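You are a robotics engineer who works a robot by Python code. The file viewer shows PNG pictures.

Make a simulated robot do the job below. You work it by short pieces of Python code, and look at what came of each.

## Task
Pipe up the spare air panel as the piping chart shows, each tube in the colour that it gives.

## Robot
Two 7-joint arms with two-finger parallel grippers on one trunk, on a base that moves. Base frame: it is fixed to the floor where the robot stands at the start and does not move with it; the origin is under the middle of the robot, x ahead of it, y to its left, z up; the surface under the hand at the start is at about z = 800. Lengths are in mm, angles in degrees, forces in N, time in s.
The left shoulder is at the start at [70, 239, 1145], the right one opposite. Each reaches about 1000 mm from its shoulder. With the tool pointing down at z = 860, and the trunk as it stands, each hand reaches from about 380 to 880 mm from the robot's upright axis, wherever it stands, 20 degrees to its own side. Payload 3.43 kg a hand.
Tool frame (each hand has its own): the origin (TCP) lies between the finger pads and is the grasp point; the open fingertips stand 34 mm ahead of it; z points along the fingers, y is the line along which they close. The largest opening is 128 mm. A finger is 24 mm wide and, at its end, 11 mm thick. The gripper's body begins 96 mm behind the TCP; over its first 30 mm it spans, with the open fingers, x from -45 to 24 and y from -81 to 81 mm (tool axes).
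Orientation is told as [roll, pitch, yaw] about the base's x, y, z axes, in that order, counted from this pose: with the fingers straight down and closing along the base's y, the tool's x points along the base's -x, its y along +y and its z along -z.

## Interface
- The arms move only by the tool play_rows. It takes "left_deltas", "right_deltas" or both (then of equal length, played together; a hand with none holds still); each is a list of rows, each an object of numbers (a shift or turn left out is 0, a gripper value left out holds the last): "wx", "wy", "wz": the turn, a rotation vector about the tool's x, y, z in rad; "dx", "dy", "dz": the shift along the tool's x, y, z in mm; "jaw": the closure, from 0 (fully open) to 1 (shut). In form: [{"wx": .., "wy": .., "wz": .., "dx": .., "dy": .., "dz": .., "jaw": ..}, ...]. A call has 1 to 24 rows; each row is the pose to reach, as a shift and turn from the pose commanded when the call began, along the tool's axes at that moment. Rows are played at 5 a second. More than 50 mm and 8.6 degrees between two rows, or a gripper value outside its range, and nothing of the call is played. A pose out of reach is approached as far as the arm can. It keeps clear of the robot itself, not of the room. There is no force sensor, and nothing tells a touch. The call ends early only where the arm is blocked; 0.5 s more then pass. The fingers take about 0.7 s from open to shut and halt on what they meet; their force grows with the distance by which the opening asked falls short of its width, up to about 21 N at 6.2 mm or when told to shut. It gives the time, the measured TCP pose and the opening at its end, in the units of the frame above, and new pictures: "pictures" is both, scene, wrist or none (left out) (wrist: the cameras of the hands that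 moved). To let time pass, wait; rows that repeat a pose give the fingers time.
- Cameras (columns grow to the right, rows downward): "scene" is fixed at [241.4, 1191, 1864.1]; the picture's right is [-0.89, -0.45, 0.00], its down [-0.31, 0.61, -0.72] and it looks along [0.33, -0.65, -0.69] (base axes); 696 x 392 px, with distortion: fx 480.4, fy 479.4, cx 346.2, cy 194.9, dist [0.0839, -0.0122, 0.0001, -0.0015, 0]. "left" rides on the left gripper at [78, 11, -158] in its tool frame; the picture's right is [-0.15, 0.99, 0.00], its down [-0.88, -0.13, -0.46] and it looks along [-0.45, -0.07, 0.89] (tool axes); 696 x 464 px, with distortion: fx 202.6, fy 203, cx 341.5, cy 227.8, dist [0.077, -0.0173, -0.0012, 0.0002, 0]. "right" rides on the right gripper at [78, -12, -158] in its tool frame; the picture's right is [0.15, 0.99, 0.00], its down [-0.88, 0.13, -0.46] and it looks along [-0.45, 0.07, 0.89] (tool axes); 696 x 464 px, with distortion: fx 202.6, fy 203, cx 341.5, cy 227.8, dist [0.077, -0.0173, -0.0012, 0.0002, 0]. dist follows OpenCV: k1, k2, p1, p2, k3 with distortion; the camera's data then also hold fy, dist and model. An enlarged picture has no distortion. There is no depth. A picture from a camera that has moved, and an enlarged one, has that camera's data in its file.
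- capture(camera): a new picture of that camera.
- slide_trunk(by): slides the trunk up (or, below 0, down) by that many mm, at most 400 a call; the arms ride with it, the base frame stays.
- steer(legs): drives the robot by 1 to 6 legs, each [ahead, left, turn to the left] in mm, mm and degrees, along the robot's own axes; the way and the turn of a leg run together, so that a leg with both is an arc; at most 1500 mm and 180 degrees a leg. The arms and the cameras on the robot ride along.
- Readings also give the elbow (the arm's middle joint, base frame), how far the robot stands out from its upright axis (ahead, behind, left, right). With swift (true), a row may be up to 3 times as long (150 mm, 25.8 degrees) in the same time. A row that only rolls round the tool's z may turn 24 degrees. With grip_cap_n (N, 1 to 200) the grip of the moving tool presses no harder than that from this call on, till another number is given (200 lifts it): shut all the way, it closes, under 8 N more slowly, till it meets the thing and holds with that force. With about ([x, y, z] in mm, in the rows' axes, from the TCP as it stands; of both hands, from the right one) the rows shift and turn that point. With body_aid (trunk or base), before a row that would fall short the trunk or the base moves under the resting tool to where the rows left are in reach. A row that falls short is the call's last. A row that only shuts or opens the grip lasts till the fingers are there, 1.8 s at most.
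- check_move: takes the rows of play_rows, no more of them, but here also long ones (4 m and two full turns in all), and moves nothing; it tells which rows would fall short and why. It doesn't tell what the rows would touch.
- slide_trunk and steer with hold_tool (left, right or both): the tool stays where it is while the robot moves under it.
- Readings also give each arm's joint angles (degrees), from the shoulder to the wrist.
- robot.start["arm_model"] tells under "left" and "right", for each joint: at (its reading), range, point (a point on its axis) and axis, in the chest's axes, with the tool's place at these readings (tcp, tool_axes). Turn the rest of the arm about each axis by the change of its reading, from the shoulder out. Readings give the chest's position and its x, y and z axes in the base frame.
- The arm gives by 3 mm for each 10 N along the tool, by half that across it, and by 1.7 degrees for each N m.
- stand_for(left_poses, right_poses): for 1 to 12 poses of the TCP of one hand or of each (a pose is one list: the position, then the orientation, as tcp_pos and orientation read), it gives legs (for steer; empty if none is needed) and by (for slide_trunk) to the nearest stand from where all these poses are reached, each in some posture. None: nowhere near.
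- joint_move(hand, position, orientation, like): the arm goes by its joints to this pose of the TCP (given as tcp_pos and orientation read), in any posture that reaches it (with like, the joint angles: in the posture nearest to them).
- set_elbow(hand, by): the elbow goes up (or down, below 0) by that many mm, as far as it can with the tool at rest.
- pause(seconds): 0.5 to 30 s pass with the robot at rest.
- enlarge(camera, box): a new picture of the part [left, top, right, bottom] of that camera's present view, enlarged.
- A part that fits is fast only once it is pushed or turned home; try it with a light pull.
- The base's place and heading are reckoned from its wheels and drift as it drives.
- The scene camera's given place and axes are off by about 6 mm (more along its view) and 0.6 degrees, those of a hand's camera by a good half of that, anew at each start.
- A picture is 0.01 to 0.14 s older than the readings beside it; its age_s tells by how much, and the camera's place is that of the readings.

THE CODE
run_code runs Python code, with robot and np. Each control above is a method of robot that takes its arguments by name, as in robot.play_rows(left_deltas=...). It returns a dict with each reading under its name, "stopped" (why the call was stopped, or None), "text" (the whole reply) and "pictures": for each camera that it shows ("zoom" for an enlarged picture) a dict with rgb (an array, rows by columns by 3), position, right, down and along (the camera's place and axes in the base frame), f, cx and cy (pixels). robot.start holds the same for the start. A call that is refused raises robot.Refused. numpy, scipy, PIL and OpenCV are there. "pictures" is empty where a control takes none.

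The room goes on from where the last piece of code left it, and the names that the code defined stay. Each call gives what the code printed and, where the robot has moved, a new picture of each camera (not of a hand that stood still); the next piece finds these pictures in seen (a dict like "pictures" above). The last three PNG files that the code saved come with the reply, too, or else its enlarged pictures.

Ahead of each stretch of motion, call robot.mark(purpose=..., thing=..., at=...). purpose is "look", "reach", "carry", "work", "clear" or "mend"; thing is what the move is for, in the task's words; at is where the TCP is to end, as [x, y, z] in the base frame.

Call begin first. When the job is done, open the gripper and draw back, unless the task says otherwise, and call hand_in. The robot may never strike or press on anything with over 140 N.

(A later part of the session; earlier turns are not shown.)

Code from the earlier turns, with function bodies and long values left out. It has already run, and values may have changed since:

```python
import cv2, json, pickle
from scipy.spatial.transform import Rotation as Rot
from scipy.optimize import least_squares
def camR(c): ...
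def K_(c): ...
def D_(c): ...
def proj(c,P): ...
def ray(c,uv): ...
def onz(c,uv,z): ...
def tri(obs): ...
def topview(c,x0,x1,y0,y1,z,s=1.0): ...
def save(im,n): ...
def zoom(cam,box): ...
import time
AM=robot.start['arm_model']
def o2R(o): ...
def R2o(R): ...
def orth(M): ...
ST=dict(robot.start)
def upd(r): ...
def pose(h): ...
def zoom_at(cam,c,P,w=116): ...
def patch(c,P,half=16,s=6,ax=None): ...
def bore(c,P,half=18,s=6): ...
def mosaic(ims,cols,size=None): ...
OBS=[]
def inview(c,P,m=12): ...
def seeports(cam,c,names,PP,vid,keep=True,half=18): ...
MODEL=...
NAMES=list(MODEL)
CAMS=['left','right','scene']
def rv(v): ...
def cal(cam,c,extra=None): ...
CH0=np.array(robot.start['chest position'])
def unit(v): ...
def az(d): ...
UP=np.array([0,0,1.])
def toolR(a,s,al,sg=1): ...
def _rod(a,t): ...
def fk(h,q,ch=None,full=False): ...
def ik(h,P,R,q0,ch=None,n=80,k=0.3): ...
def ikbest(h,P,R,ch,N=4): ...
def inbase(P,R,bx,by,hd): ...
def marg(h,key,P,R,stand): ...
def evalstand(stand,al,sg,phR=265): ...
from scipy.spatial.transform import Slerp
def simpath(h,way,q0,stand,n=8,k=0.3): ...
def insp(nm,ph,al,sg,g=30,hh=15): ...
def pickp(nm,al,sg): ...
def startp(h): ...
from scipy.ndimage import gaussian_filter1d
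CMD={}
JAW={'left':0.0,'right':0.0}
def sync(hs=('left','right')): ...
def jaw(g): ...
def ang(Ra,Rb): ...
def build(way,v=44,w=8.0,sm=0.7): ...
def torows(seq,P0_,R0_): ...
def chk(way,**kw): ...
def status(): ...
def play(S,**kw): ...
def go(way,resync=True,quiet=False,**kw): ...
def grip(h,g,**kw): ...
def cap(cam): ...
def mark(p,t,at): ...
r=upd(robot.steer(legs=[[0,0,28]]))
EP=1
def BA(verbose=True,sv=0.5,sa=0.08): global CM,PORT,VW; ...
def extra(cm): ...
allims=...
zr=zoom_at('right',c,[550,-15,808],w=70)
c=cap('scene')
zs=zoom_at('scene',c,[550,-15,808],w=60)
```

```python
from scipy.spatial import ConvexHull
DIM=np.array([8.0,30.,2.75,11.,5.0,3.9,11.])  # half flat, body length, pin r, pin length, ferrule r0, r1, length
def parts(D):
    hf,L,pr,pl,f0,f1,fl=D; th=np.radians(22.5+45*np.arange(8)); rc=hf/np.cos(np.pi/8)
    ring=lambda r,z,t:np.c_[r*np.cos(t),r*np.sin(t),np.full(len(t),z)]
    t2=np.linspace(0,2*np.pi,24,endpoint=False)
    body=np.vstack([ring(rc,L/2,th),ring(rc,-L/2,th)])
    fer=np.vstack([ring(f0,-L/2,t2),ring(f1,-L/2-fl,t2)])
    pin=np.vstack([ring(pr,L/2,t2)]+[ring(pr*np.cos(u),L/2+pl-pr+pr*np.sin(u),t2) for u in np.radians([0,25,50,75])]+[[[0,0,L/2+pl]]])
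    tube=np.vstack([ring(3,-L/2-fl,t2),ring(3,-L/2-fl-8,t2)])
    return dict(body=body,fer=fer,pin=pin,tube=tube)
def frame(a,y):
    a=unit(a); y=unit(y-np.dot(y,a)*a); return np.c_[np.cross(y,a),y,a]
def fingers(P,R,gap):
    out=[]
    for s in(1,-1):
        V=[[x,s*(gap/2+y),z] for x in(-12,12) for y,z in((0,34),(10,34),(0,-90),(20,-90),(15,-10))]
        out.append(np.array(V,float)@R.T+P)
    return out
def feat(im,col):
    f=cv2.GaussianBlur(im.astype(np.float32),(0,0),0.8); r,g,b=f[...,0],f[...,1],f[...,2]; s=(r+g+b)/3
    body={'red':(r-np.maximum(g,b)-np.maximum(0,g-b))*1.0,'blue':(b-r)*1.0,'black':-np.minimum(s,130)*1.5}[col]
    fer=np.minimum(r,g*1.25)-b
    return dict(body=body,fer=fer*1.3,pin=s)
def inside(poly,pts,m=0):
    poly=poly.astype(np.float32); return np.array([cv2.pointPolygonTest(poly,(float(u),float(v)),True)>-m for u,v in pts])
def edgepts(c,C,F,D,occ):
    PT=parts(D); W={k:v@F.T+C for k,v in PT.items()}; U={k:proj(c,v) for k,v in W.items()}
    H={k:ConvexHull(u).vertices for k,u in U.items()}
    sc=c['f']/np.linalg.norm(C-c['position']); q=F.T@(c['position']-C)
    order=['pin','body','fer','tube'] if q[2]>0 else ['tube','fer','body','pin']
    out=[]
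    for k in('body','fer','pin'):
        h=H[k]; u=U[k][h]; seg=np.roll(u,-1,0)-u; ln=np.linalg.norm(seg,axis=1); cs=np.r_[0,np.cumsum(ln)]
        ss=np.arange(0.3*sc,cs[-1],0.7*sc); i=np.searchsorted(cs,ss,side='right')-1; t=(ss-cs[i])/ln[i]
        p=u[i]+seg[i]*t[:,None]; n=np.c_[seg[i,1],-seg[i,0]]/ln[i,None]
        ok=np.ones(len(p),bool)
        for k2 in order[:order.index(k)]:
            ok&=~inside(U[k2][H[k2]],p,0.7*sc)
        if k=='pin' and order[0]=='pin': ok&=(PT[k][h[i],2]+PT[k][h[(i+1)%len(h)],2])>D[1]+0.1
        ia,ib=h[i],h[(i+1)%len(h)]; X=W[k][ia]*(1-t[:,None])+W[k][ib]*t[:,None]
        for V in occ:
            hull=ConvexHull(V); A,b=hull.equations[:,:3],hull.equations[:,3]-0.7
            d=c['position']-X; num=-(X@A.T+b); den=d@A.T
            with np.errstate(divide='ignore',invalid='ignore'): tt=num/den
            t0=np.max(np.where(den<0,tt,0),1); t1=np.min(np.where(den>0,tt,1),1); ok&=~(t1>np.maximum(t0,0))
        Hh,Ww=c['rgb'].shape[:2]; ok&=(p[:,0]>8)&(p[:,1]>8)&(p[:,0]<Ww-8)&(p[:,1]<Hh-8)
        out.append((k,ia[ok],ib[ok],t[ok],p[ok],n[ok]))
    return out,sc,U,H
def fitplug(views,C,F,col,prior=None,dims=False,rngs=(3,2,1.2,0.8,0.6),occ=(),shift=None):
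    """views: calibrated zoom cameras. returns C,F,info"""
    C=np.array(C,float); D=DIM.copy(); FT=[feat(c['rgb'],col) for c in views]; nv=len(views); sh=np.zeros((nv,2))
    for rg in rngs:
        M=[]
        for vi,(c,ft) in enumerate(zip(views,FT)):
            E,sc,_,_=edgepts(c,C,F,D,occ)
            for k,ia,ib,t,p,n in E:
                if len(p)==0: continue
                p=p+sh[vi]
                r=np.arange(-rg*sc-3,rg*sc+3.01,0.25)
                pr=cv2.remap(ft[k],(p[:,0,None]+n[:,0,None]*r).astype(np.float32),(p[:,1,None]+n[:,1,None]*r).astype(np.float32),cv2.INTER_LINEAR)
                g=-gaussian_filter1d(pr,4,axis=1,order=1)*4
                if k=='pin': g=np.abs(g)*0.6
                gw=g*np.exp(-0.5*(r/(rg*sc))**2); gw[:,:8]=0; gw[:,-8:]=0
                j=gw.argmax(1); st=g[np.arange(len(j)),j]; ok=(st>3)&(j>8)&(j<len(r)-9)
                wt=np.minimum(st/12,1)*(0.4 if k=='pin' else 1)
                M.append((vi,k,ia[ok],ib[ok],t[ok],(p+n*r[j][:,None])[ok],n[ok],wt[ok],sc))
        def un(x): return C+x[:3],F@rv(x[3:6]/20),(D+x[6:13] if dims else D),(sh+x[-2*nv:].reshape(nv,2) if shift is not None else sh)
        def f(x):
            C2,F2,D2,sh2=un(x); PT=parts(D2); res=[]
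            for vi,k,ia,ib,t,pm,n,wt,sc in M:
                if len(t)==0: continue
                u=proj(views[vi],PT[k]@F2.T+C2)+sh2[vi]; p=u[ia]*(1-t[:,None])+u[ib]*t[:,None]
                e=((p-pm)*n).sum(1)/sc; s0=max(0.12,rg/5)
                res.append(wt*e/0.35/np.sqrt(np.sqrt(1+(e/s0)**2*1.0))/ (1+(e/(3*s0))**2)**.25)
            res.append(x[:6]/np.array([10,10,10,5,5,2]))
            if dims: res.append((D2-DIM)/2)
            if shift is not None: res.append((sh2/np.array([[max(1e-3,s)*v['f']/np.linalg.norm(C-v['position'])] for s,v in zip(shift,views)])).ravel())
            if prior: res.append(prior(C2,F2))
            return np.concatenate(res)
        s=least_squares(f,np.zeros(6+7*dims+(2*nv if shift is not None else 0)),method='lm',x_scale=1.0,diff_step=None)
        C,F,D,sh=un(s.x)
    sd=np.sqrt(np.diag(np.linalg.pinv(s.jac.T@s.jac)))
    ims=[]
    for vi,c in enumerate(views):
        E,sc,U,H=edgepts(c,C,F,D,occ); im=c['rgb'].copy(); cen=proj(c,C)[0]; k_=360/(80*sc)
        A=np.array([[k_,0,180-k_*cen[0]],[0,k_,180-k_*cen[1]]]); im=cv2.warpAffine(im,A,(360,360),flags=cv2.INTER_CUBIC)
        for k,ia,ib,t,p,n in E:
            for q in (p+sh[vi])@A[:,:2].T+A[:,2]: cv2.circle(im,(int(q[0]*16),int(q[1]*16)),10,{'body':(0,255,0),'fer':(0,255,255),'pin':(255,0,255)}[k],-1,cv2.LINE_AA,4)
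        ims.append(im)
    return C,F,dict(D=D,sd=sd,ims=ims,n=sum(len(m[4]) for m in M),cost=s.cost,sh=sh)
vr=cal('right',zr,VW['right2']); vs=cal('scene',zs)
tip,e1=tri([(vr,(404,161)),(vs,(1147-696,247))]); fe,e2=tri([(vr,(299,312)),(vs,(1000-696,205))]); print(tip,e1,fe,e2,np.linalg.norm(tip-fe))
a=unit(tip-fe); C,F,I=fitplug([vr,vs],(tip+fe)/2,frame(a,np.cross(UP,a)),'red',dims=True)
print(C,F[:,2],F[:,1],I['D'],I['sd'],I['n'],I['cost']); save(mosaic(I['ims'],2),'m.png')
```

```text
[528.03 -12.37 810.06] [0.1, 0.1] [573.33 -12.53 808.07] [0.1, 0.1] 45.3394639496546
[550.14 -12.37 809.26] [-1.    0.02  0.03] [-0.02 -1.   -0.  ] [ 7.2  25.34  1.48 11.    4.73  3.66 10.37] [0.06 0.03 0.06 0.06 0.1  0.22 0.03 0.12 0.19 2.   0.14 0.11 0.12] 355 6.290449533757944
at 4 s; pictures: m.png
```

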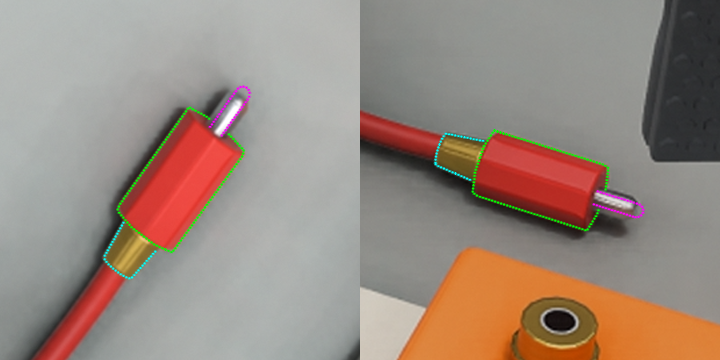

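```python
DIM=np.array([7.2,25.3,2.5,9.5,4.7,3.7,10.3])
MT={'left':[], 'right':[]}
def mount_sample(h,c):
    p,R=pose(h); MT[h].append((R.T@(c['position']-p),camR(c)@R))
MNOM={'left':(np.array([78,11.4,-157.7]),orth([[-0.1468,0.9892,-0.001],[-0.8800,-0.1313,-0.4565],[-0.452,-0.0662,0.8896]])),
      'right':(np.array([78,-12.,-158.2]),orth([[0.1465,0.9892,0.0],[-0.8802,0.1305,-0.4564],[-0.4516,0.0667,0.8897]]))}
def toolcam(h,c,corr=True):
    """the picture's camera, placed in the tool frame"""
    c2=dict(c); c2['position']=MNOM[h][0]; c2['right'],c2['down'],c2['along']=MNOM[h][1]
    return cal(h,c2) if corr else c2
ims=[];FZ={}
for h in('left','right'):
    c=cap(h); ct=toolcam(h,c)
    for sgn in(1,-1):
        g=ST[h+'_finger_gap']/2*sgn
        z=zoom_at(h,ct,[0,g,24],w=70); FZ[h,sgn]=z; zt=toolcam(h,z); im=z['rgb'].copy()
        u=proj(zt,[[12,g,0],[12,g,34],[-12,g,34],[-12,g,0]]); print(h,sgn,u.round(1).tolist())
        for q in u[1:3]: cv2.circle(im,(int(q[0]*16),int(q[1]*16)),40,(0,255,0),1,cv2.LINE_AA,4)
        ims.append(np.clip(255*(im/255.)**0.7,0,255).astype(np.uint8))
save(mosaic(ims,2),'m.png')
```

```text
left 1 [[444.6, 209.8], [327.2, 86.5], [327.6, 309.2], [437.9, 463.1]]
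left -1 [[238.3, 237.6], [345.5, 90.4], [409.1, 293.8], [318.5, 465.5]]
right 1 [[467.3, 229.3], [359.3, 90.5], [296.4, 294.9], [388.1, 458.8]]
right -1 [[268.7, 200.7], [383.0, 83.5], [382.1, 310.5], [274.6, 459.1]]
at 4 s; pictures: m.png
```

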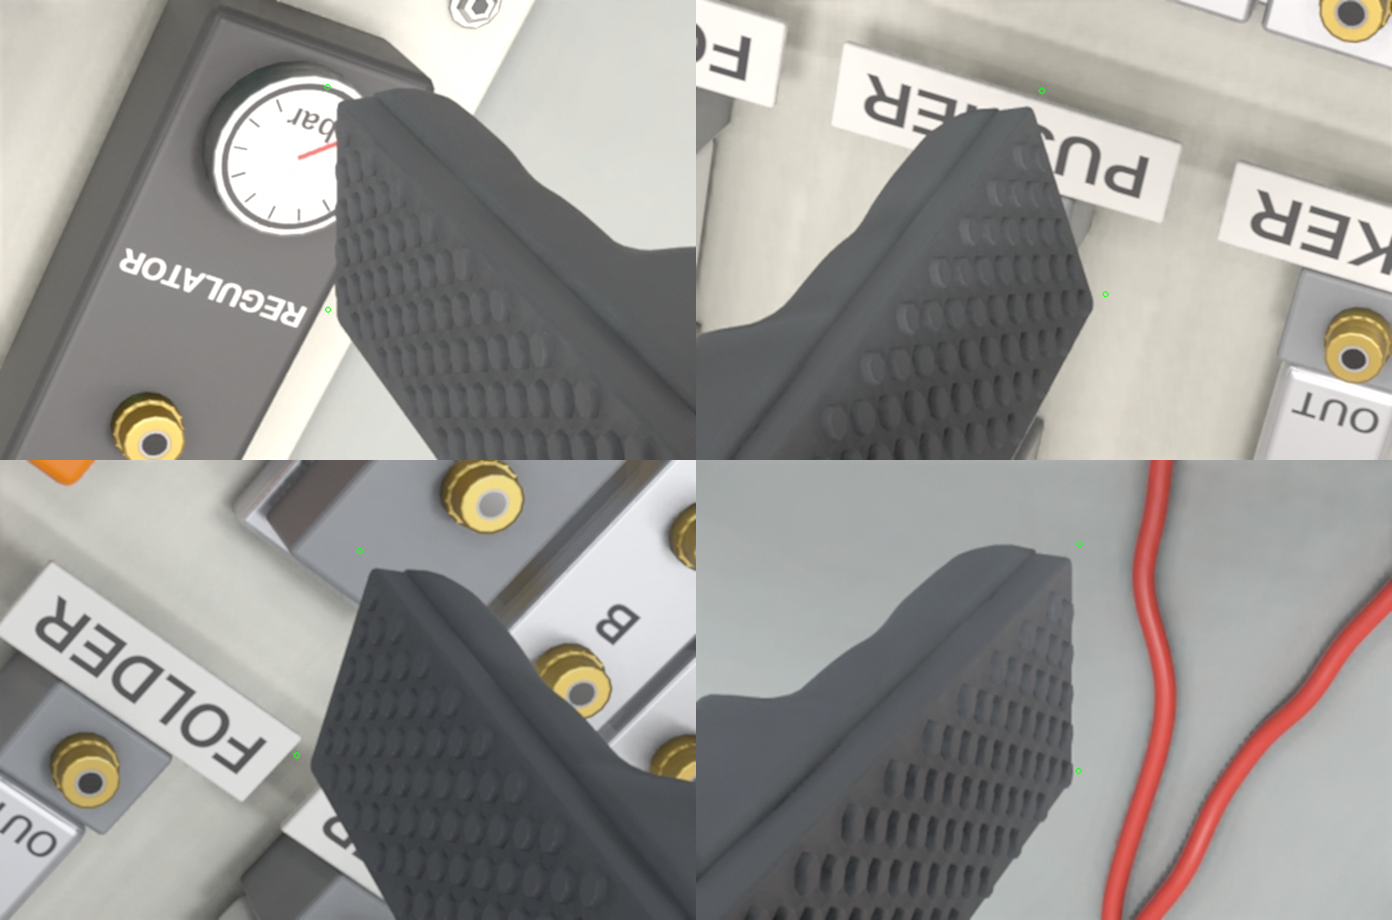

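```python
FC={('left',1):[(338,100),(337,316)],('left',-1):[(336,105),(398,302)],('right',1):[(371,107),(310,308)],('right',-1):[(375,97),(376,323)]}
FD=[]
for (h,sg_),uv in FC.items():
    zt=toolcam(h,FZ[h,sg_],False); d=ray(zt,uv)@camR(zt).T
    for xs,dd in zip((1,-1),d): FD.append((CAMS.index(h),h,xs,sg_,dd))
def fres(cm,nu):
    r=[]
    for ci,h,xs,sg_,d in FD:
        P=np.array([nu[0]+xs*(12+nu[3]),sg_*(64.4+nu[1]),34+nu[2]]); q=rv(-np.radians(cm[ci,3:]))@(MNOM[h][1]@(P-MNOM[h][0])-cm[ci,:3])
        r.append((unit(q)-d)/0.0015)
    return np.r_[np.concatenate(r),nu/np.array([.5,.4,1.2,.5])]
_J=np.array([(fres(np.zeros((3,6)),e*0.1)-fres(np.zeros((3,6)),e*0))/0.1 for e in np.eye(4)]).T; _Jp=np.linalg.pinv(_J)
def extra(cm):
    r=fres(cm,np.zeros(4)); global NU; NU=-_Jp@r; return r+_J@NU
s=BA(); print(NU)
vr=cal('right',zr,VW['right2']); vs=cal('scene',zs)
C,F,I=fitplug([vr,vs],C,F,'red'); print(C,F[:,2])
AL=55
def pickpose(C,a,al=AL,clear=1.2,back=2.0,ztab=None):
    a=unit([a[0],a[1],0]); R=toolR(a,UP,al,-1); ztab=C[2]-7.2 if ztab is None else ztab
    # lowest fingertip corner lies `back` mm behind the middle of the body
    corner=np.array([C[0],C[1],ztab+clear])-back*a
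    return corner-R@np.array([12,0,34.]),R
Pg,Rg=pickpose(C,F[:,2]); print(Pg,R2o(Rg),'plug in tool',Rg.T@(C-Pg))
pre=Pg-70*Rg[:,2]
p,R=pose('right')
mid=((p+pre)/2+[20,0,20],Rot.from_euler('z',-104,degrees=True).as_matrix()@R@rv([0,np.radians(-10),0]))
print(R2o(mid[1]),ang(R,mid[1]),ang(mid[1],Rg))
r=chk([{'right':mid,'rj':80},{'right':(pre,Rg),'rj':36},{'right':(Pg,Rg)}])
```

```text
panel [456.79 390.12 863.85  -0.02  -0.07   0.59] sd [0.82 0.58 1.24 0.06 0.07 0.08] rms 0.24 ep [-0.12 -0.09 -0.36]
left [-1.13 -2.83  1.83  0.   -0.38 -0.02] sd [0.33 0.67 1.2  0.08 0.08 0.07]
right [ 0.34  1.05  0.46  0.09 -0.06  0.17] sd [0.35 0.7  1.21 0.09 0.08 0.07]
scene [ 1.23  0.92 -0.51  0.2  -0.26 -0.27] sd [1.78 1.65 1.01 0.06 0.08 0.07]
[-0.03  0.14 -0.69 -0.3 ]
[549.8  -12.75 807.8 ] [-1.    0.02  0.02]
[561.46 -12.99 836.53] [  0.   -35.   178.82] plug in tool [ 6.92 -0.   30.23]
[  0.   -9.9 -76.1] 104.34028962566634 107.15940592678025
30 rows; right hand would fall short: row 19, 20, 21, 22, 23, 24 (row 19: joint 7 at its end (1 is at the shoulder); short by 9.0 mm and 131.0 degrees; another posture of the arm reaches the last pose; with body_aid the robot looks for a place from which the rows are in reach)
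at 4 s; pictures: scene
```

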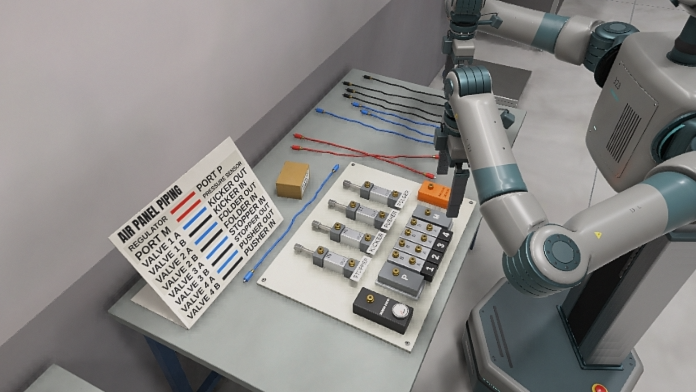

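```python
def torows(seq,P0_,R0_):
    rows=[]; wp=np.zeros(3)
    for P,R,j in seq:
        d=R0_.T@(P-P0_); w=Rot.from_matrix(R0_.T@R).as_rotvec(); n=np.linalg.norm(w)
        if n>1e-6:
            w2=w*(n-2*np.pi)/n
            if np.linalg.norm(w2-wp)<np.linalg.norm(w-wp): w=w2
        wp=w
        rows.append(dict(dx=float(d[0]),dy=float(d[1]),dz=float(d[2]),wx=float(w[0]),wy=float(w[1]),wz=float(w[2]),jaw=float(j)))
    return rows
def okmove(way,**kw):
    r=chk(way,**kw); return 'short' not in r['text']
Cp,Fp=C,F
Pg,Rg=pickpose(Cp,Fp[:,2],back=5.5); pre=Pg-60*Rg[:,2]
way=[{'right':mid,'rj':80},{'right':(pre,Rg),'rj':36}]
if okmove(way+[{'right':(Pg,Rg)}]):
    mark('reach','red tube, first plug',Pg); go(way); status()
```

```text
30 rows; every row is in reach
29 rows t 11.7 {'right': ([-3.8, 0.5, 0.3], np.float64(0.41))}
L [401.6, 390.1, 1161.0] [0.0, 0.1, 27.8] gap 128.2 q [84, 34, -62, 113, 95, -114, 79] el [181, 609, 1257]
R [595.6, -13.3, 886.0] [0.0, -35.3, 179.1] gap 36.1 q [70, 48, -89, 85, -70, 90, 64] el [574, -303, 1172]
at 12 s; pictures: scene, right
```

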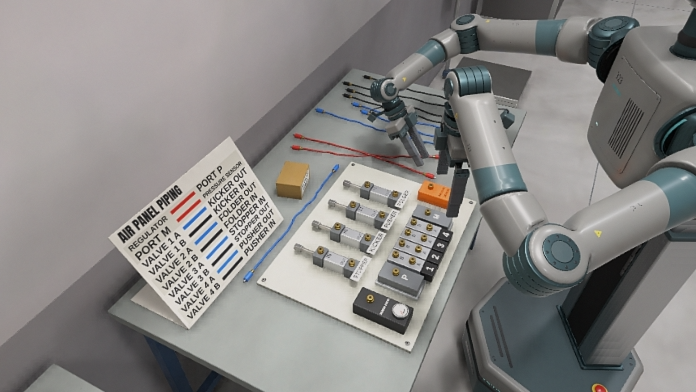

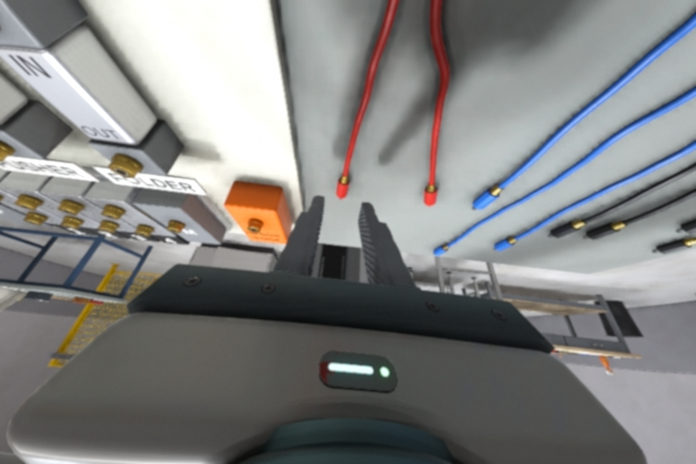

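```python
c=cap('right'); out,ims=seeports('right',c,['PS','FO','M','UO','4A','4B','3A','3B','2B','1B'],PORT,'right3'); print({k:(v-PORT[k]).round(1).tolist() for k,v in out.items()})
s=BA(); print(VW.get('right3'))
z=zoom_at('right',c,Cp,w=80); v3=cal('right',z,VW.get('right3'))
vr=cal('right',zr,VW['right2']); vs=cal('scene',zs)
C,F,I=fitplug([v3,vr,vs],Cp,Fp,'red',dims=True); print(C,F[:,2],I['D'],I['cost'],I['n'])
save(mosaic(I['ims']+[mosaic(ims,3,(120,120))],4),'m.png')
```

```text
{'PS': [-5.5, 0.7, 0.0], 'FO': [-4.0, 2.4, 0.0], 'M': [-7.3, 3.4, 0.0], '4A': [-8.7, 5.2, 0.0], '4B': [-7.2, 5.0, 0.0]}
panel [456.4  389.51 864.86  -0.01  -0.07   0.58] sd [0.57 0.38 0.96 0.04 0.04 0.07] rms 0.24 ep [-0.33  0.38 -0.35]
left [-1.28 -3.07  0.72 -0.   -0.37 -0.01] sd [0.31 0.65 0.82 0.06 0.07 0.06]
right [ 0.25  0.72 -0.4   0.09 -0.04  0.19] sd [0.28 0.64 0.76 0.05 0.06 0.06]
scene [ 1.83 -0.14 -0.93  0.2  -0.26 -0.26] sd [1.56 1.3  0.78 0.05 0.06 0.06]
[-0.36 -0.71  0.5   0.08 -0.01  0.03]
[550.22 -13.42 808.79] [-1.    0.02  0.03] [ 7.22 23.52  1.5   9.93  4.71  3.67 10.38] 13.719037263643823 480
at 12 s; pictures: m.png
```

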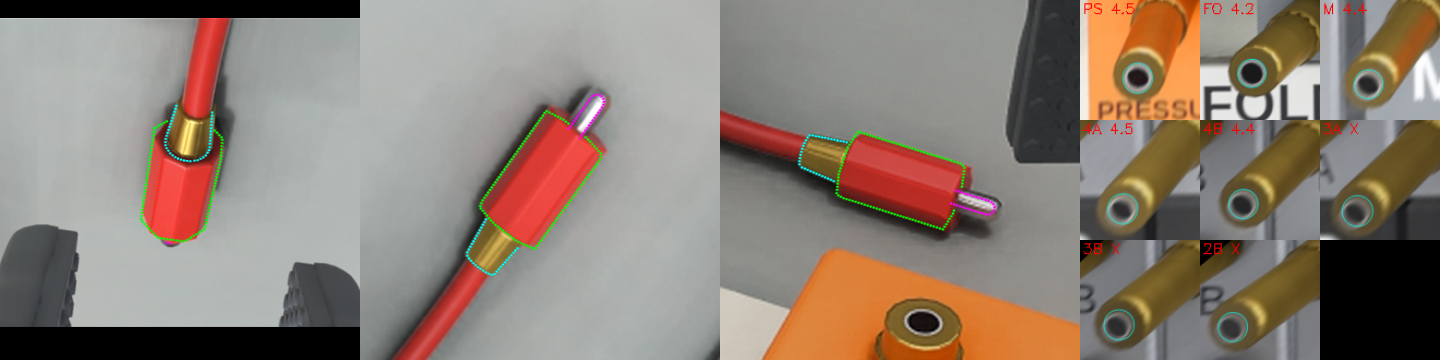

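```python
Cp=np.array([550.0,-13.3,808.5])
Pg,Rg=pickpose(Cp,Fp[:,2],back=5.5,ztab=801.0,clear=0.8)
mark('reach','red tube, first plug',Pg)
go([{'right':(Pg,Rg),'v':22}]); 
c=cap('right'); z0=zoom_at('right',toolcam('right',c),[6,0,28],w=70)
grip('right',0); status()
c=cap('right'); z1=zoom_at('right',toolcam('right',c),[6,0,28],w=70)
c=cap('scene'); z2=zoom_at('scene',c,Cp,w=60)
save(mosaic([z0['rgb'],z1['rgb'],z2['rgb']],3,(464,306)),'m.png')
```

```text
5 rows t 13.2 {'right': ([0.8, 0.0, 1.9], np.float64(0.48))}
right gap 13.9
L [401.7, 390.2, 1160.9] [0.0, 0.2, 27.8] gap 128.2 q [84, 34, -62, 113, 95, -114, 79] el [181, 609, 1257]
R [566.1, -13.8, 838.1] [0.2, -34.6, 178.4] gap 13.9 q [66, 48, -90, 88, -74, 84, 65] el [565, -308, 1150]
at 14 s; pictures: scene, right, m.png
```

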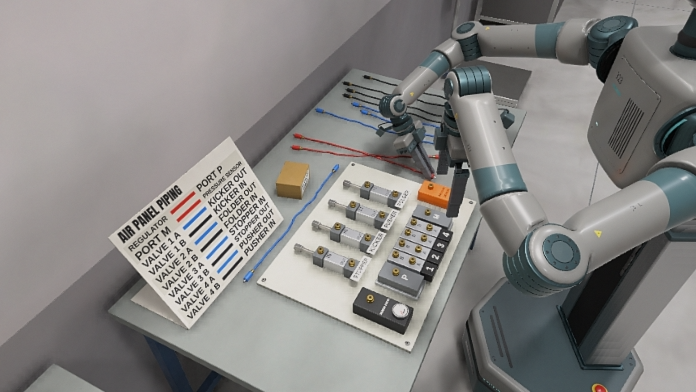

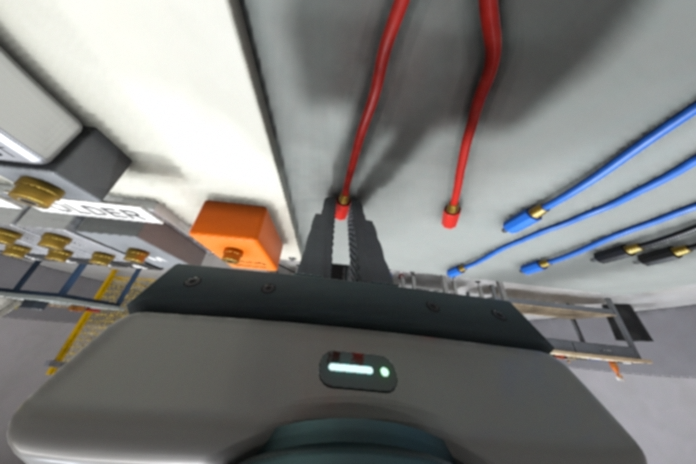

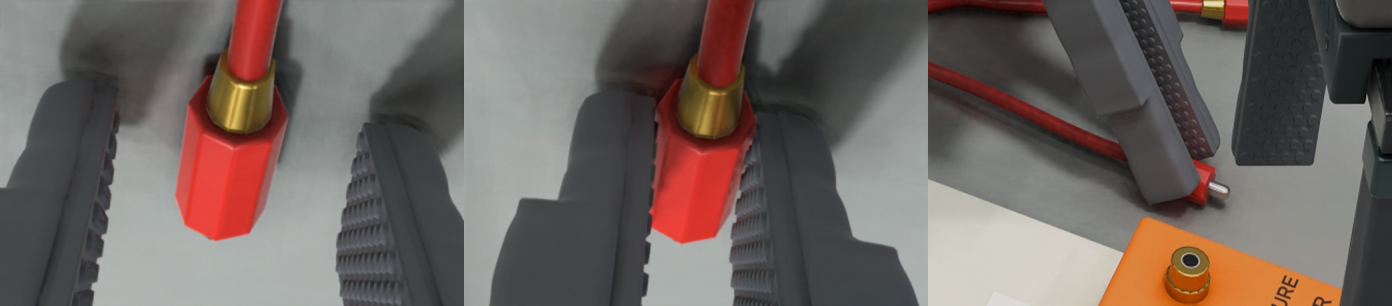

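```python
GR=np.array([4.0,0,32.0])   # nominal plug middle in the right tool frame
def at(C,R,g): return np.array(C,float)-R@g,R
Rh=toolR(-UP,az(270),AL,-1)
RL=toolR(-UP,az(100),45,1)
p,R=pose('right')
hang=at([600,-60,1290],Rh,GR)
way=[{'right':(p+[8,0,50],R),'v':35},{'right':hang,'left':([540,280,1030],RL),'lj':50,'v':36,'w':7}]
if okmove(way):
    mark('carry','red tube',hang[0]); go(way); status()
```

```text
21 rows; every row is in reach
21 rows t 19.2 {'left': ([-2.0, -0.2, 2.3], np.float64(0.14)), 'right': ([1.1, -3.1, 0.4], np.float64(0.48))}
L [538.0, 279.8, 1032.3] [0.0, -44.9, -80.1] gap 50.2 q [66, 27, -64, 89, 103, -76, -53] el [195, 566, 1133]
R [601.1, -91.6, 1305.5] [-0.4, 55.2, -90.7] gap 13.9 q [84, 87, -56, 117, -50, 66, -29] el [416, -534, 1293]
at 19 s; pictures: scene, right, left
```

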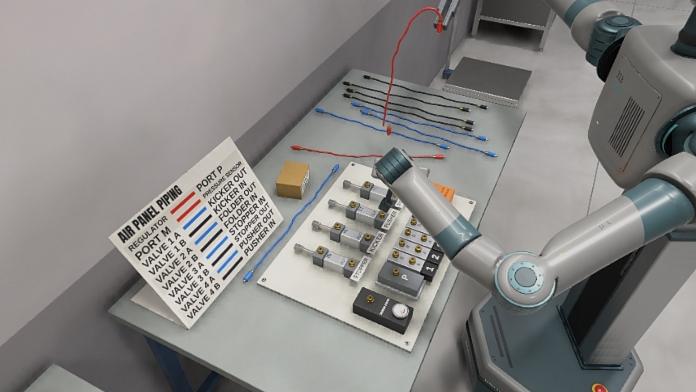

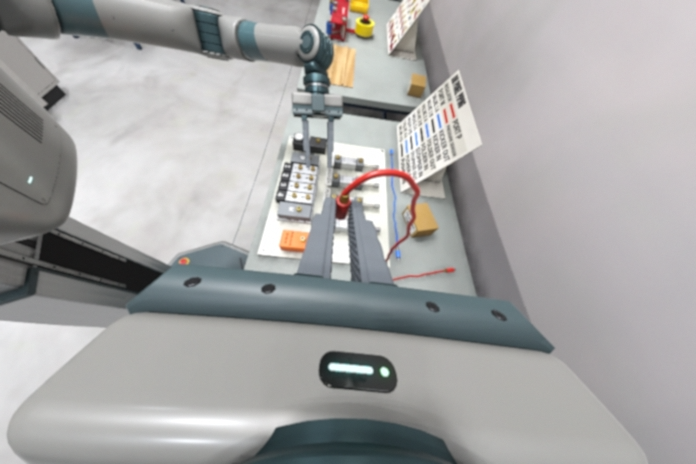

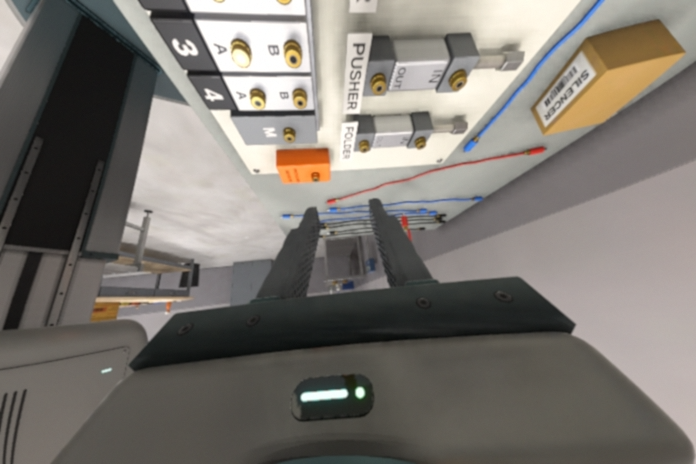

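```python
def inhand_prior(P,R):
    return lambda C,F: np.r_[(R[:,1]@(C-P))/0.6,(R[:,1]@F[:,2])/0.015,(R[:,1]@F[:,0])/0.05]
I3=np.eye(3)
def fithand(h,col,C0,a0,z=None):
    if z is None: c=cap(h); z=zoom_at(h,toolcam(h,c),C0,w=80)
    zt=toolcam(h,z); occ=fingers(np.zeros(3),I3,ST[h+'_finger_gap']-1.0)
    return fitplug([zt],C0,frame(a0,I3[1]),col,prior=inhand_prior(np.zeros(3),I3),occ=occ)
aR=np.array([-np.sin(np.radians(55)),0,np.cos(np.radians(55))])
C,F,I=fithand('right','red',GR,aR); print(C,F[:,2],np.degrees(np.arctan2(-F[0,2],F[2,2])),I['sd'])
C_,F_,I_=fithand('right','red',GR,aR,z=z1); print('at pick',C_,F_[:,2],np.degrees(np.arctan2(-F_[0,2],F_[2,2])))
ims=I['ims']
for i in range(3):
    r=robot.enlarge(camera='scene',box=[360,100,420,145]); print(r['text'][:60]); ims.append(cv2.resize(r['pictures']['zoom']['rgb'],(464,260))); time.sleep(0.4)
zl=zoom('left',[360,180,450,260]); ims.append(cv2.resize(zl['rgb'],(464,306)))
save(mosaic(ims,3),'m.png')
```

```text
[ 1.44  0.26 37.65] [-0.84 -0.    0.54] 57.38069531589407 [1.45 0.26 3.51 0.22 0.56 0.87]
at pick [ 2.52  0.17 35.1 ] [-0.83 -0.    0.55] 56.58864414454393
8.68 times; it has an f, cx and cy of its own
8.68 times; it has an f, cx and cy of its own
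8.68 times; it has an f, cx and cy of its own
at 25 s; pictures: m.png
```

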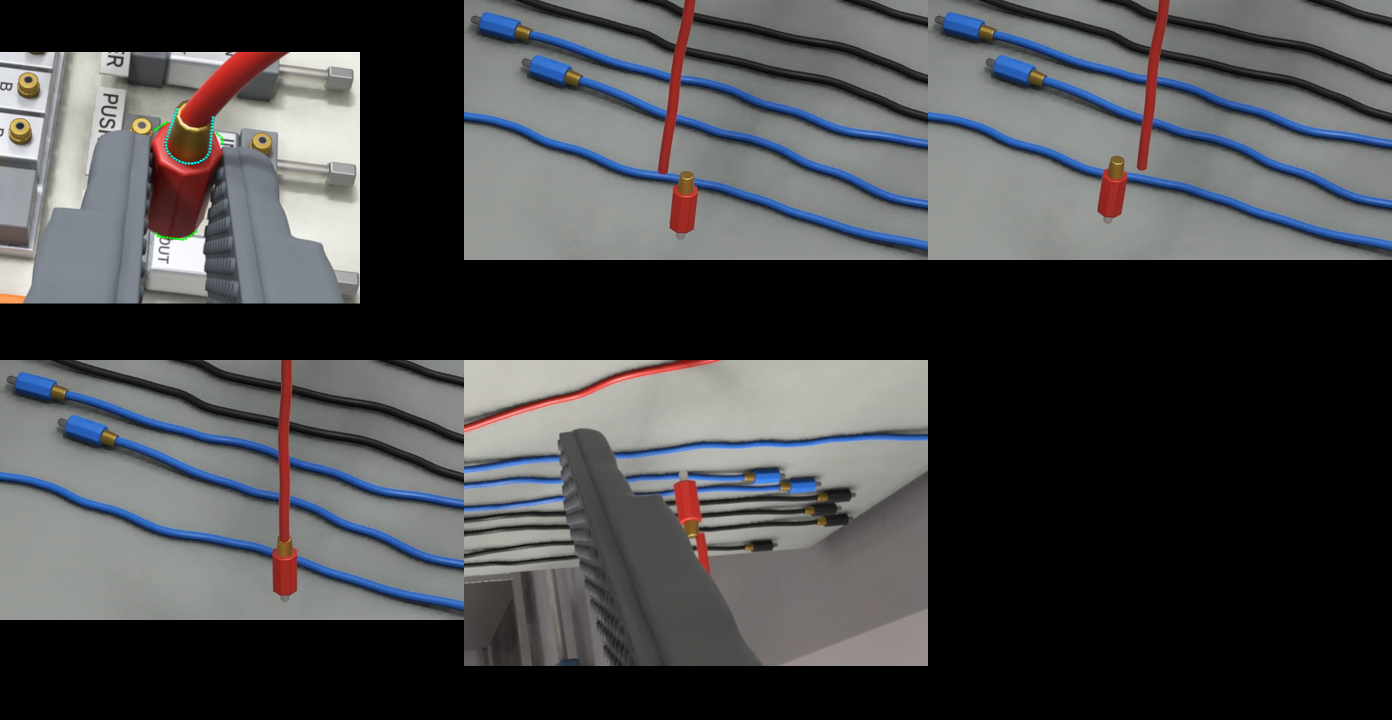

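```python
tr=[]
for i in range(24):
    r=robot.capture(camera='scene'); im=r['pictures']['scene']['rgb'][118:140,365:415].astype(float)
    m=np.clip(im[...,0]-np.maximum(im[...,1],im[...,2])-30,0,None); yy,xx=np.mgrid[:m.shape[0],:m.shape[1]]
    tr.append((r.get('t'),round((m*xx).sum()/m.sum()+365,2),round((m*yy).sum()/m.sum()+118,2)))
print(r['text'],r.keys()); print(tr); save(cv2.resize(r['pictures']['scene']['rgb'][0:150,340:480],None,fx=2,fy=2),'m.png')
```

```text
taken dict_keys(['stopped', 'text', 'taken', 'pictures'])
[(None, np.float64(387.22), np.float64(133.0)), (None, np.float64(387.17), np.float64(133.2)), (None, np.float64(387.1), np.float64(133.48)), (None, np.float64(387.04), np.float64(133.45)), (None, np.float64(385.22), np.float64(132.79)), (None, np.float64(385.15), np.float64(133.04)), (None, np.float64(385.14), np.float64(132.99)), (None, np.float64(384.25), np.float64(132.8)), (None, np.float64(384.23), np.float64(132.84)), (None, np.float64(384.26), np.float64(132.8)), (None, np.float64(383.68), np.float64(132.52)), (None, np.float64(383.68), np.float64(132.81)), (None, np.float64(383.77), np.float64(132.6)), (None, np.float64(383.79), np.float64(132.9)), (None, np.float64(383.82), np.float64(132.98)), (None, np.float64(383.99), np.float64(132.66)), (None, np.float64(383.95), np.float64(132.82)), (None, np.float64(384.65), np.float64(133.0)), (None, np.float64(384.74), np.float64(132.87)), (None, np.float64(385.98), np.float64(133.09)), (None, np.float64(385.99), np.float64(133.17)), (None, np.float64(386.26), np.float64(132.68)), (None, np.float64(386.16), np.float64(133.52)), (None, np.float64(387.91), np.float64(133.99))]
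at 28 s; pictures: m.png
```

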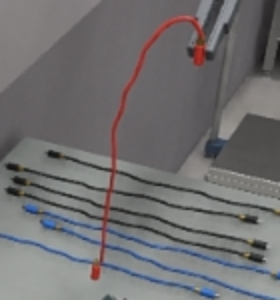

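```python
upd(robot.pause(seconds=8))
zs=zoom('scene',[360,108,420,153]); zl=zoom('left',[360,180,450,260]); zs2=zoom('scene',[360,108,420,153])
save(mosaic([zs['rgb'],zl['rgb'],zs2['rgb']],2),'m.png')
```

```text
at 39 s; pictures: scene, m.png
```

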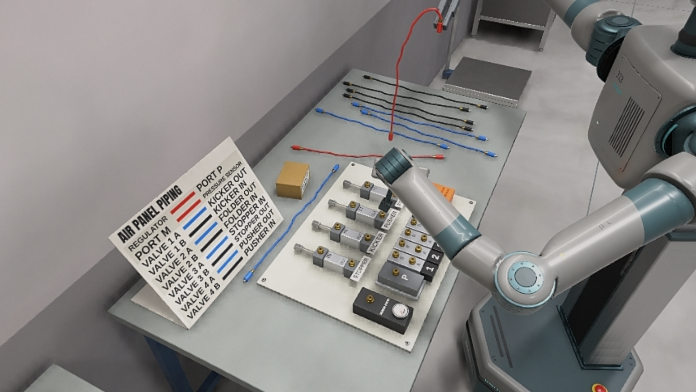

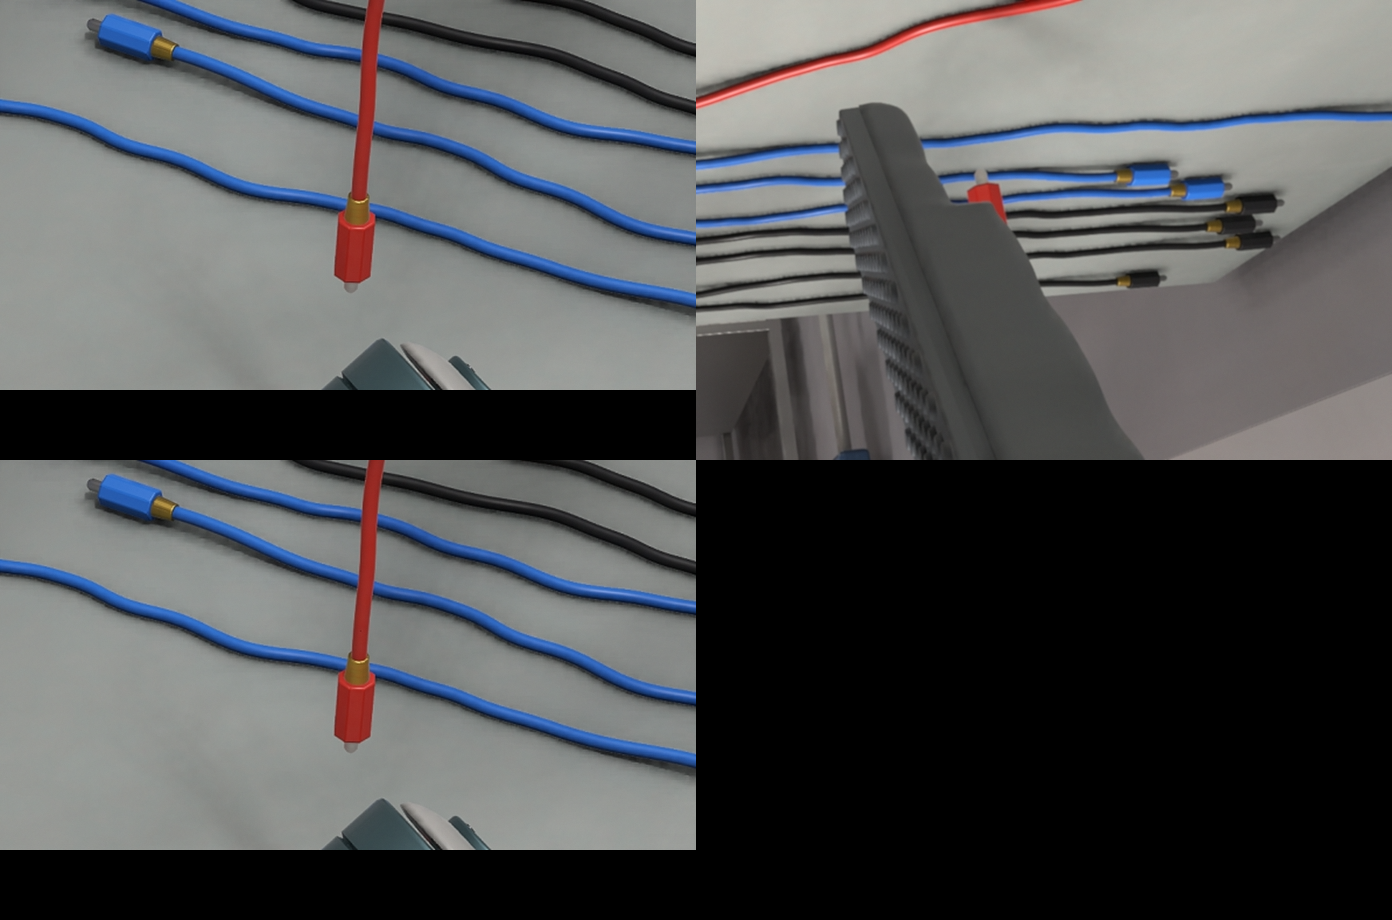

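```python
c=cap('left'); out,ims=seeports('left',c,['PS','FO','FI','M','UO','UI','4A','4B','3A','3B'],PORT,'left4'); print(list(out))
c=cap('right'); out,ims2=seeports('right',c,['PS','1A','2A','3A','4A','1B','2B','3B','4B','P','REG','M','SO','KO','SI','KI'],PORT,'right4'); print(list(out))
s=BA(); print(VW.get('left4'),VW.get('right4'))
vs=cal('scene',zs); vl=cal('left',zl,VW['left4'])
tip,e=tri([(vs,(350,291)),(vl,(979-696,170))]); print(tip,e)
C,F,I=fitplug([vs,vl],tip+[0,0,22],frame(-UP,[1,0,0]),'red',occ=fingers(*pose('left'),50)); print(C,F[:,2],F[:,1],I['sd'])
save(mosaic(I['ims'],2),'m.png')
```

```text
['PS', 'FO', 'FI', 'M', 'UO', 'UI', '4A', '4B', '3A', '3B']
['1A', '2A', '3A', '4A', '1B', '3B', '4B', 'REG', 'M', 'SO', 'SI']
panel [455.51 389.6  863.86  -0.01  -0.03   0.62] sd [0.39 0.32 0.53 0.03 0.03 0.05] rms 0.25 ep [-0.04  0.47 -0.37]
left [-1.26 -3.55  1.57  0.05 -0.36 -0.01] sd [0.25 0.42 0.44 0.05 0.05 0.05]
right [ 0.19  0.14  0.47  0.11 -0.01  0.18] sd [0.24 0.4  0.44 0.04 0.05 0.05]
scene [ 2.34  0.54 -0.52  0.17 -0.26 -0.31] sd [1.15 0.98 0.53 0.04 0.05 0.04]
[0.67 0.07 0.25 0.01 0.06 0.06] [-0.08 -0.01 -0.17  0.    0.04 -0.02]
[699.97 -18.13 893.62] [0.0, 0.0]
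[700.45 -19.8  914.81] [ 0.01 -0.01 -1.  ] [0.93 0.37 0.  ] [0.15 0.38 0.26 0.07 0.19 0.27]
at 42 s; pictures: m.png
```

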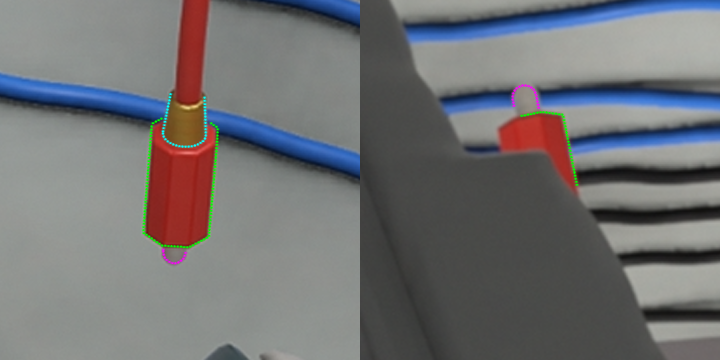

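```python
ALL=30; GL=np.array([1.7,0,26.5]); aL=np.array([np.sin(np.radians(ALL)),0,np.cos(np.radians(ALL))])
Ch=np.array([700.3,-19.5,915.]); RL=toolR(-UP,az(125),ALL,1)
Pg,_=at(Ch,RL,GL)
way=[{'left':(Pg+60*az(125)+[0,0,25],RL),'lj':50},{'left':(Pg,RL),'v':28}]
if okmove(way):
    mark('reach','red tube, second plug',Pg); go(way); status()
    c=cap('left'); z=zoom_at('left',toolcam('left',c),GL,w=80); zs=zoom_at('scene',cap('scene'),Ch,w=70)
    C,F,I=fitplug([toolcam('left',z)],GL,frame(aL,I3[1]),'red',occ=fingers(np.zeros(3),I3,50),rngs=(6,4,3,2,1.2,.8,.6)); print(C,F[:,2],F[:,1],I['sd'])
    save(mosaic([I['ims'][0],cv2.resize(z['rgb'],(545,360)),cv2.resize(zs['rgb'],(545,305))],3),'m.png')
```

```text
11 rows; every row is in reach
11 rows t 47.4 {'left': ([1.5, 1.3, 1.2], np.float64(0.22))}
L [695.0, -8.6, 940.0] [0.0, -30.1, -55.2] gap 50.2 q [70, -15, -79, 58, 72, -63, -14] el [357, 295, 1145]
R [601.2, -91.7, 1305.5] [-0.4, 55.2, -90.7] gap 13.9 q [84, 87, -56, 117, -51, 66, -29] el [422, -530, 1295]
[ 1.94 -1.45 33.39] [0.53 0.01 0.85] [-0.11  0.99  0.06] [0.64 0.11 1.68 0.11 0.41 0.58]
at 47 s; pictures: scene, left, m.png
```

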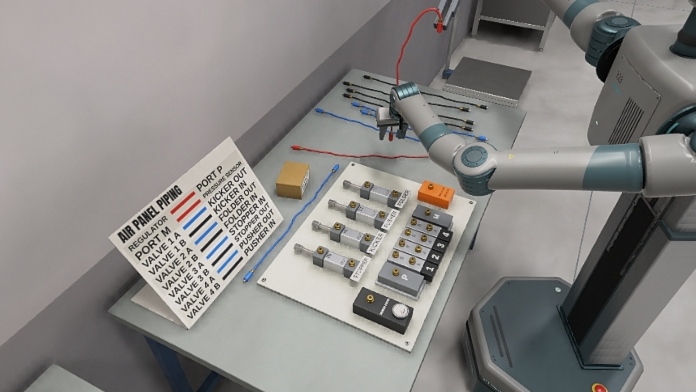

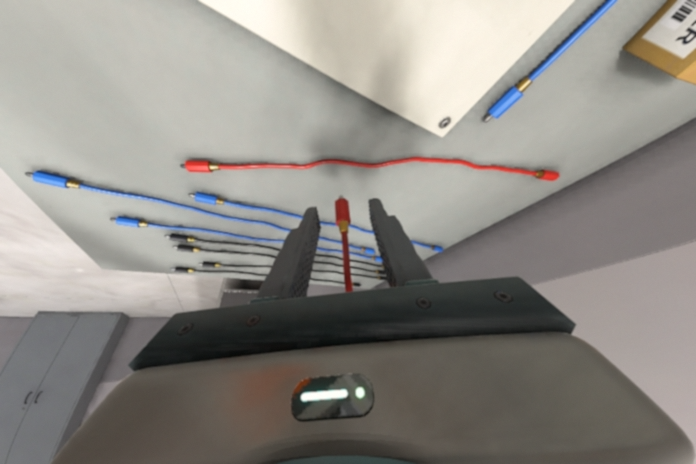

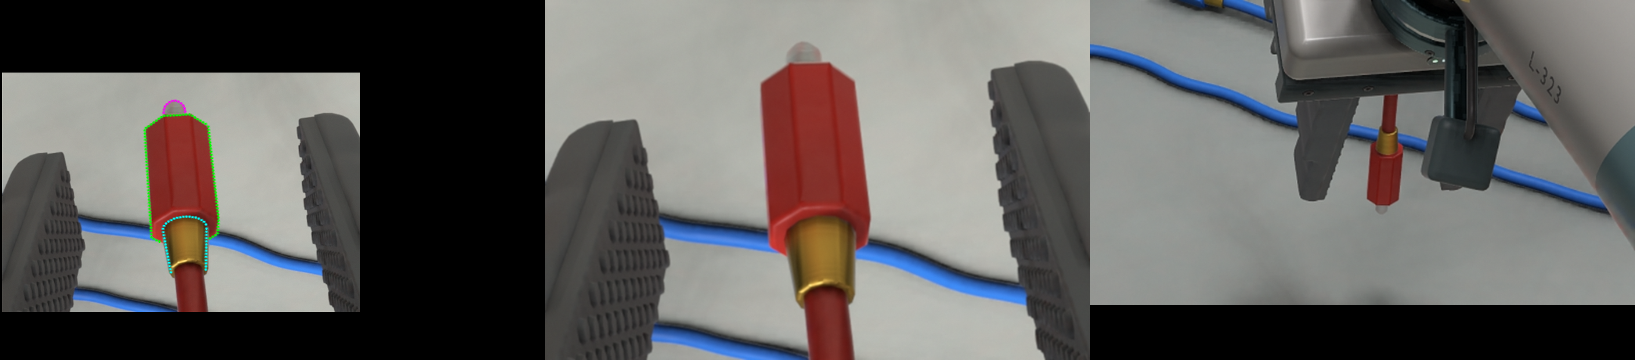

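```python
def handpose(h,cams):
    """tool pose from the TCP reading and the camera's reading, averaged"""
    p,R=pose(h); Ps=[p];Rs=[R]
    for c in cams:
        Rc=camR(c).T@MNOM[h][1]; Rs.append(Rc); Ps.append(c['position']-Rc@MNOM[h][0])
    return np.mean(Ps,0),orth(np.mean(Rs,0))
c=cap('left'); z=zoom_at('left',toolcam('left',c),GL,w=80); zs=zoom_at('scene',cap('scene'),Ch,w=70)
P,R=handpose('left',[z])
DIM=np.array([7.0,25.0,2.5,9.5,4.55,3.55,10.0])
Cw,Fw,I=fitplug([cal('left',z),cal('scene',zs)],P+R@[1.9,-1.4,28],R@F,'red',occ=fingers(P,R,50),shift=[0,1.0]); print(R.T@(Cw-P),R.T@Fw[:,2],I['sh'],I['cost'])
Cw,Fw,I2=fitplug([cal('left',z),cal('scene',zs)],Cw,Fw,'red',occ=fingers(P,R,50),dims=True); print(R.T@(Cw-P),R.T@Fw[:,2],I2['D'],I2['cost'])
save(mosaic(I['ims'],2),'m.png')
```

```text
[ 4.64 -0.81 30.15] [0.52 0.   0.85] [[ 0.   -0.  ]
 [ 5.45 -5.07]] 10.74414897404346
[ 9.42  0.02 17.51] [0.52 0.01 0.85] [ 6.59 22.93  2.51  9.52  4.63  4.04  9.77] 7.4938330096955275
at 50 s; pictures: m.png
```

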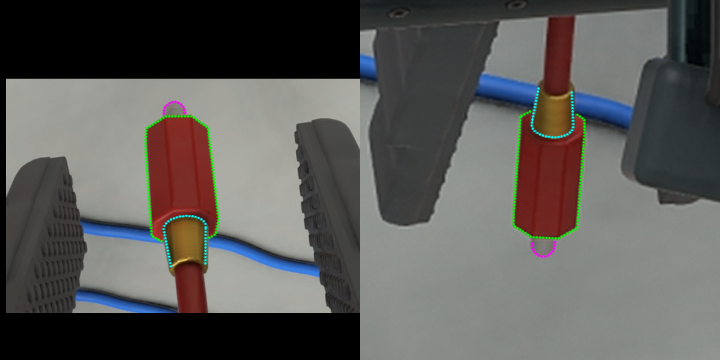

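```python
grip('left',0)
C,F,I=fithand('left','red',[4,0,29],aL); print(C,F[:,2],np.degrees(np.arctan2(F[0,2],F[2,2])),I['sd']); HL=(C,F[:,2])
C,F,I2=fithand('right','red',[3,0,33],aR); print(C,F[:,2],np.degrees(np.arctan2(-F[0,2],F[2,2])),I2['sd']); HR=(C,F[:,2])
save(mosaic(I['ims']+I2['ims'],2),'m.png')
```

```text
left gap 13.3
[ 4.36 -0.01 29.96] [ 0.53 -0.    0.85] 32.107250692474416 [1.46 0.22 4.1  0.18 0.8  0.81]
[ 1.69 -0.01 37.68] [-0.86  0.    0.52] 58.823144862060396 [1.35 0.31 3.35 0.24 0.59 0.86]
at 54 s; pictures: scene, left, m.png
```

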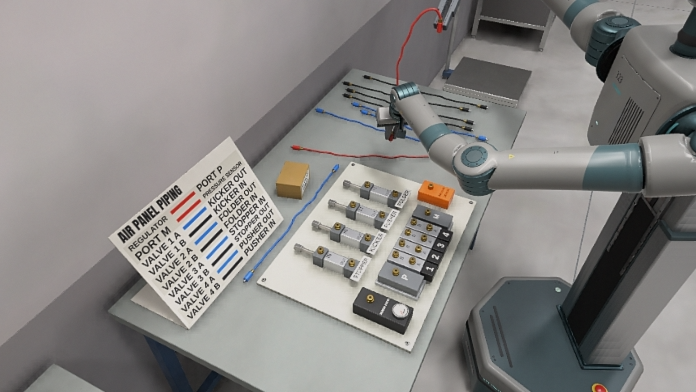

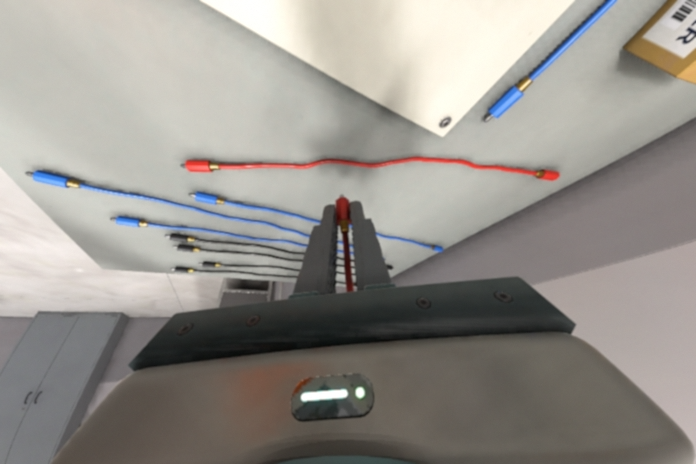

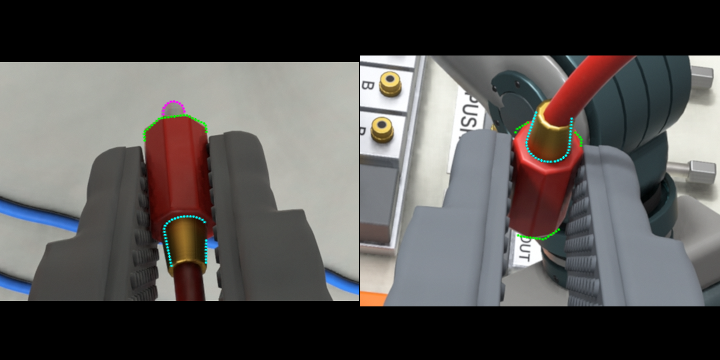

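```python
def holdR(h,Hh,C,ph,axis=None):
    """tool pose that puts the held plug's middle at C, pin along axis (down), gripper body toward azimuth ph"""
    g,a=Hh; axis=-UP if axis is None else unit(axis); sg=1 if a[0]>0 else -1
    y=toolR(axis,az(ph),30,sg)[:,1]; R=frame(axis,y)@frame(a,I3[1]).T
    return np.array(C,float)-R@g,R
HR=(np.array([3.0,0,34.5]),unit([-np.sin(np.radians(57.5)),0,np.cos(np.radians(57.5))]))
HL=(np.array([4.4,0,29.9]),unit([0.53,0,0.848]))
way=[{'left':holdR('left',HL,[680,30,975],125),'right':holdR('right',HR,[590,-30,1285],268)},
     {'left':holdR('left',HL,PORT['REG']+[0,0,110],125),'right':holdR('right',HR,PORT['P']+[0,0,100],255),'v':38}]
if okmove(way+[{'left':holdR('left',HL,PORT['REG']+[0,0,10],125),'right':holdR('right',HR,PORT['P']+[0,0,10],255)}]):
    mark('carry','red tube to regulator and port P',way[-1]['right'][0]); go(way); status()
```

```text
22 rows; every row is in reach
20 rows t 62.1 {'left': ([-3.0, -1.3, -3.8], np.float64(0.36)), 'right': ([-4.3, -1.1, -2.5], np.float64(0.52))}
L [493.8, 558.8, 997.7] [0.2, -32.1, -54.8] gap 13.3 q [67, 46, -64, 81, 98, -77, -54] el [80, 641, 1172]
R [467.7, 414.1, 977.4] [0.6, 57.6, -104.1] gap 13.9 q [56, 16, -78, 110, -160, 58, 47] el [529, -92, 1050]
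at 62 s; pictures: scene, right, left
```

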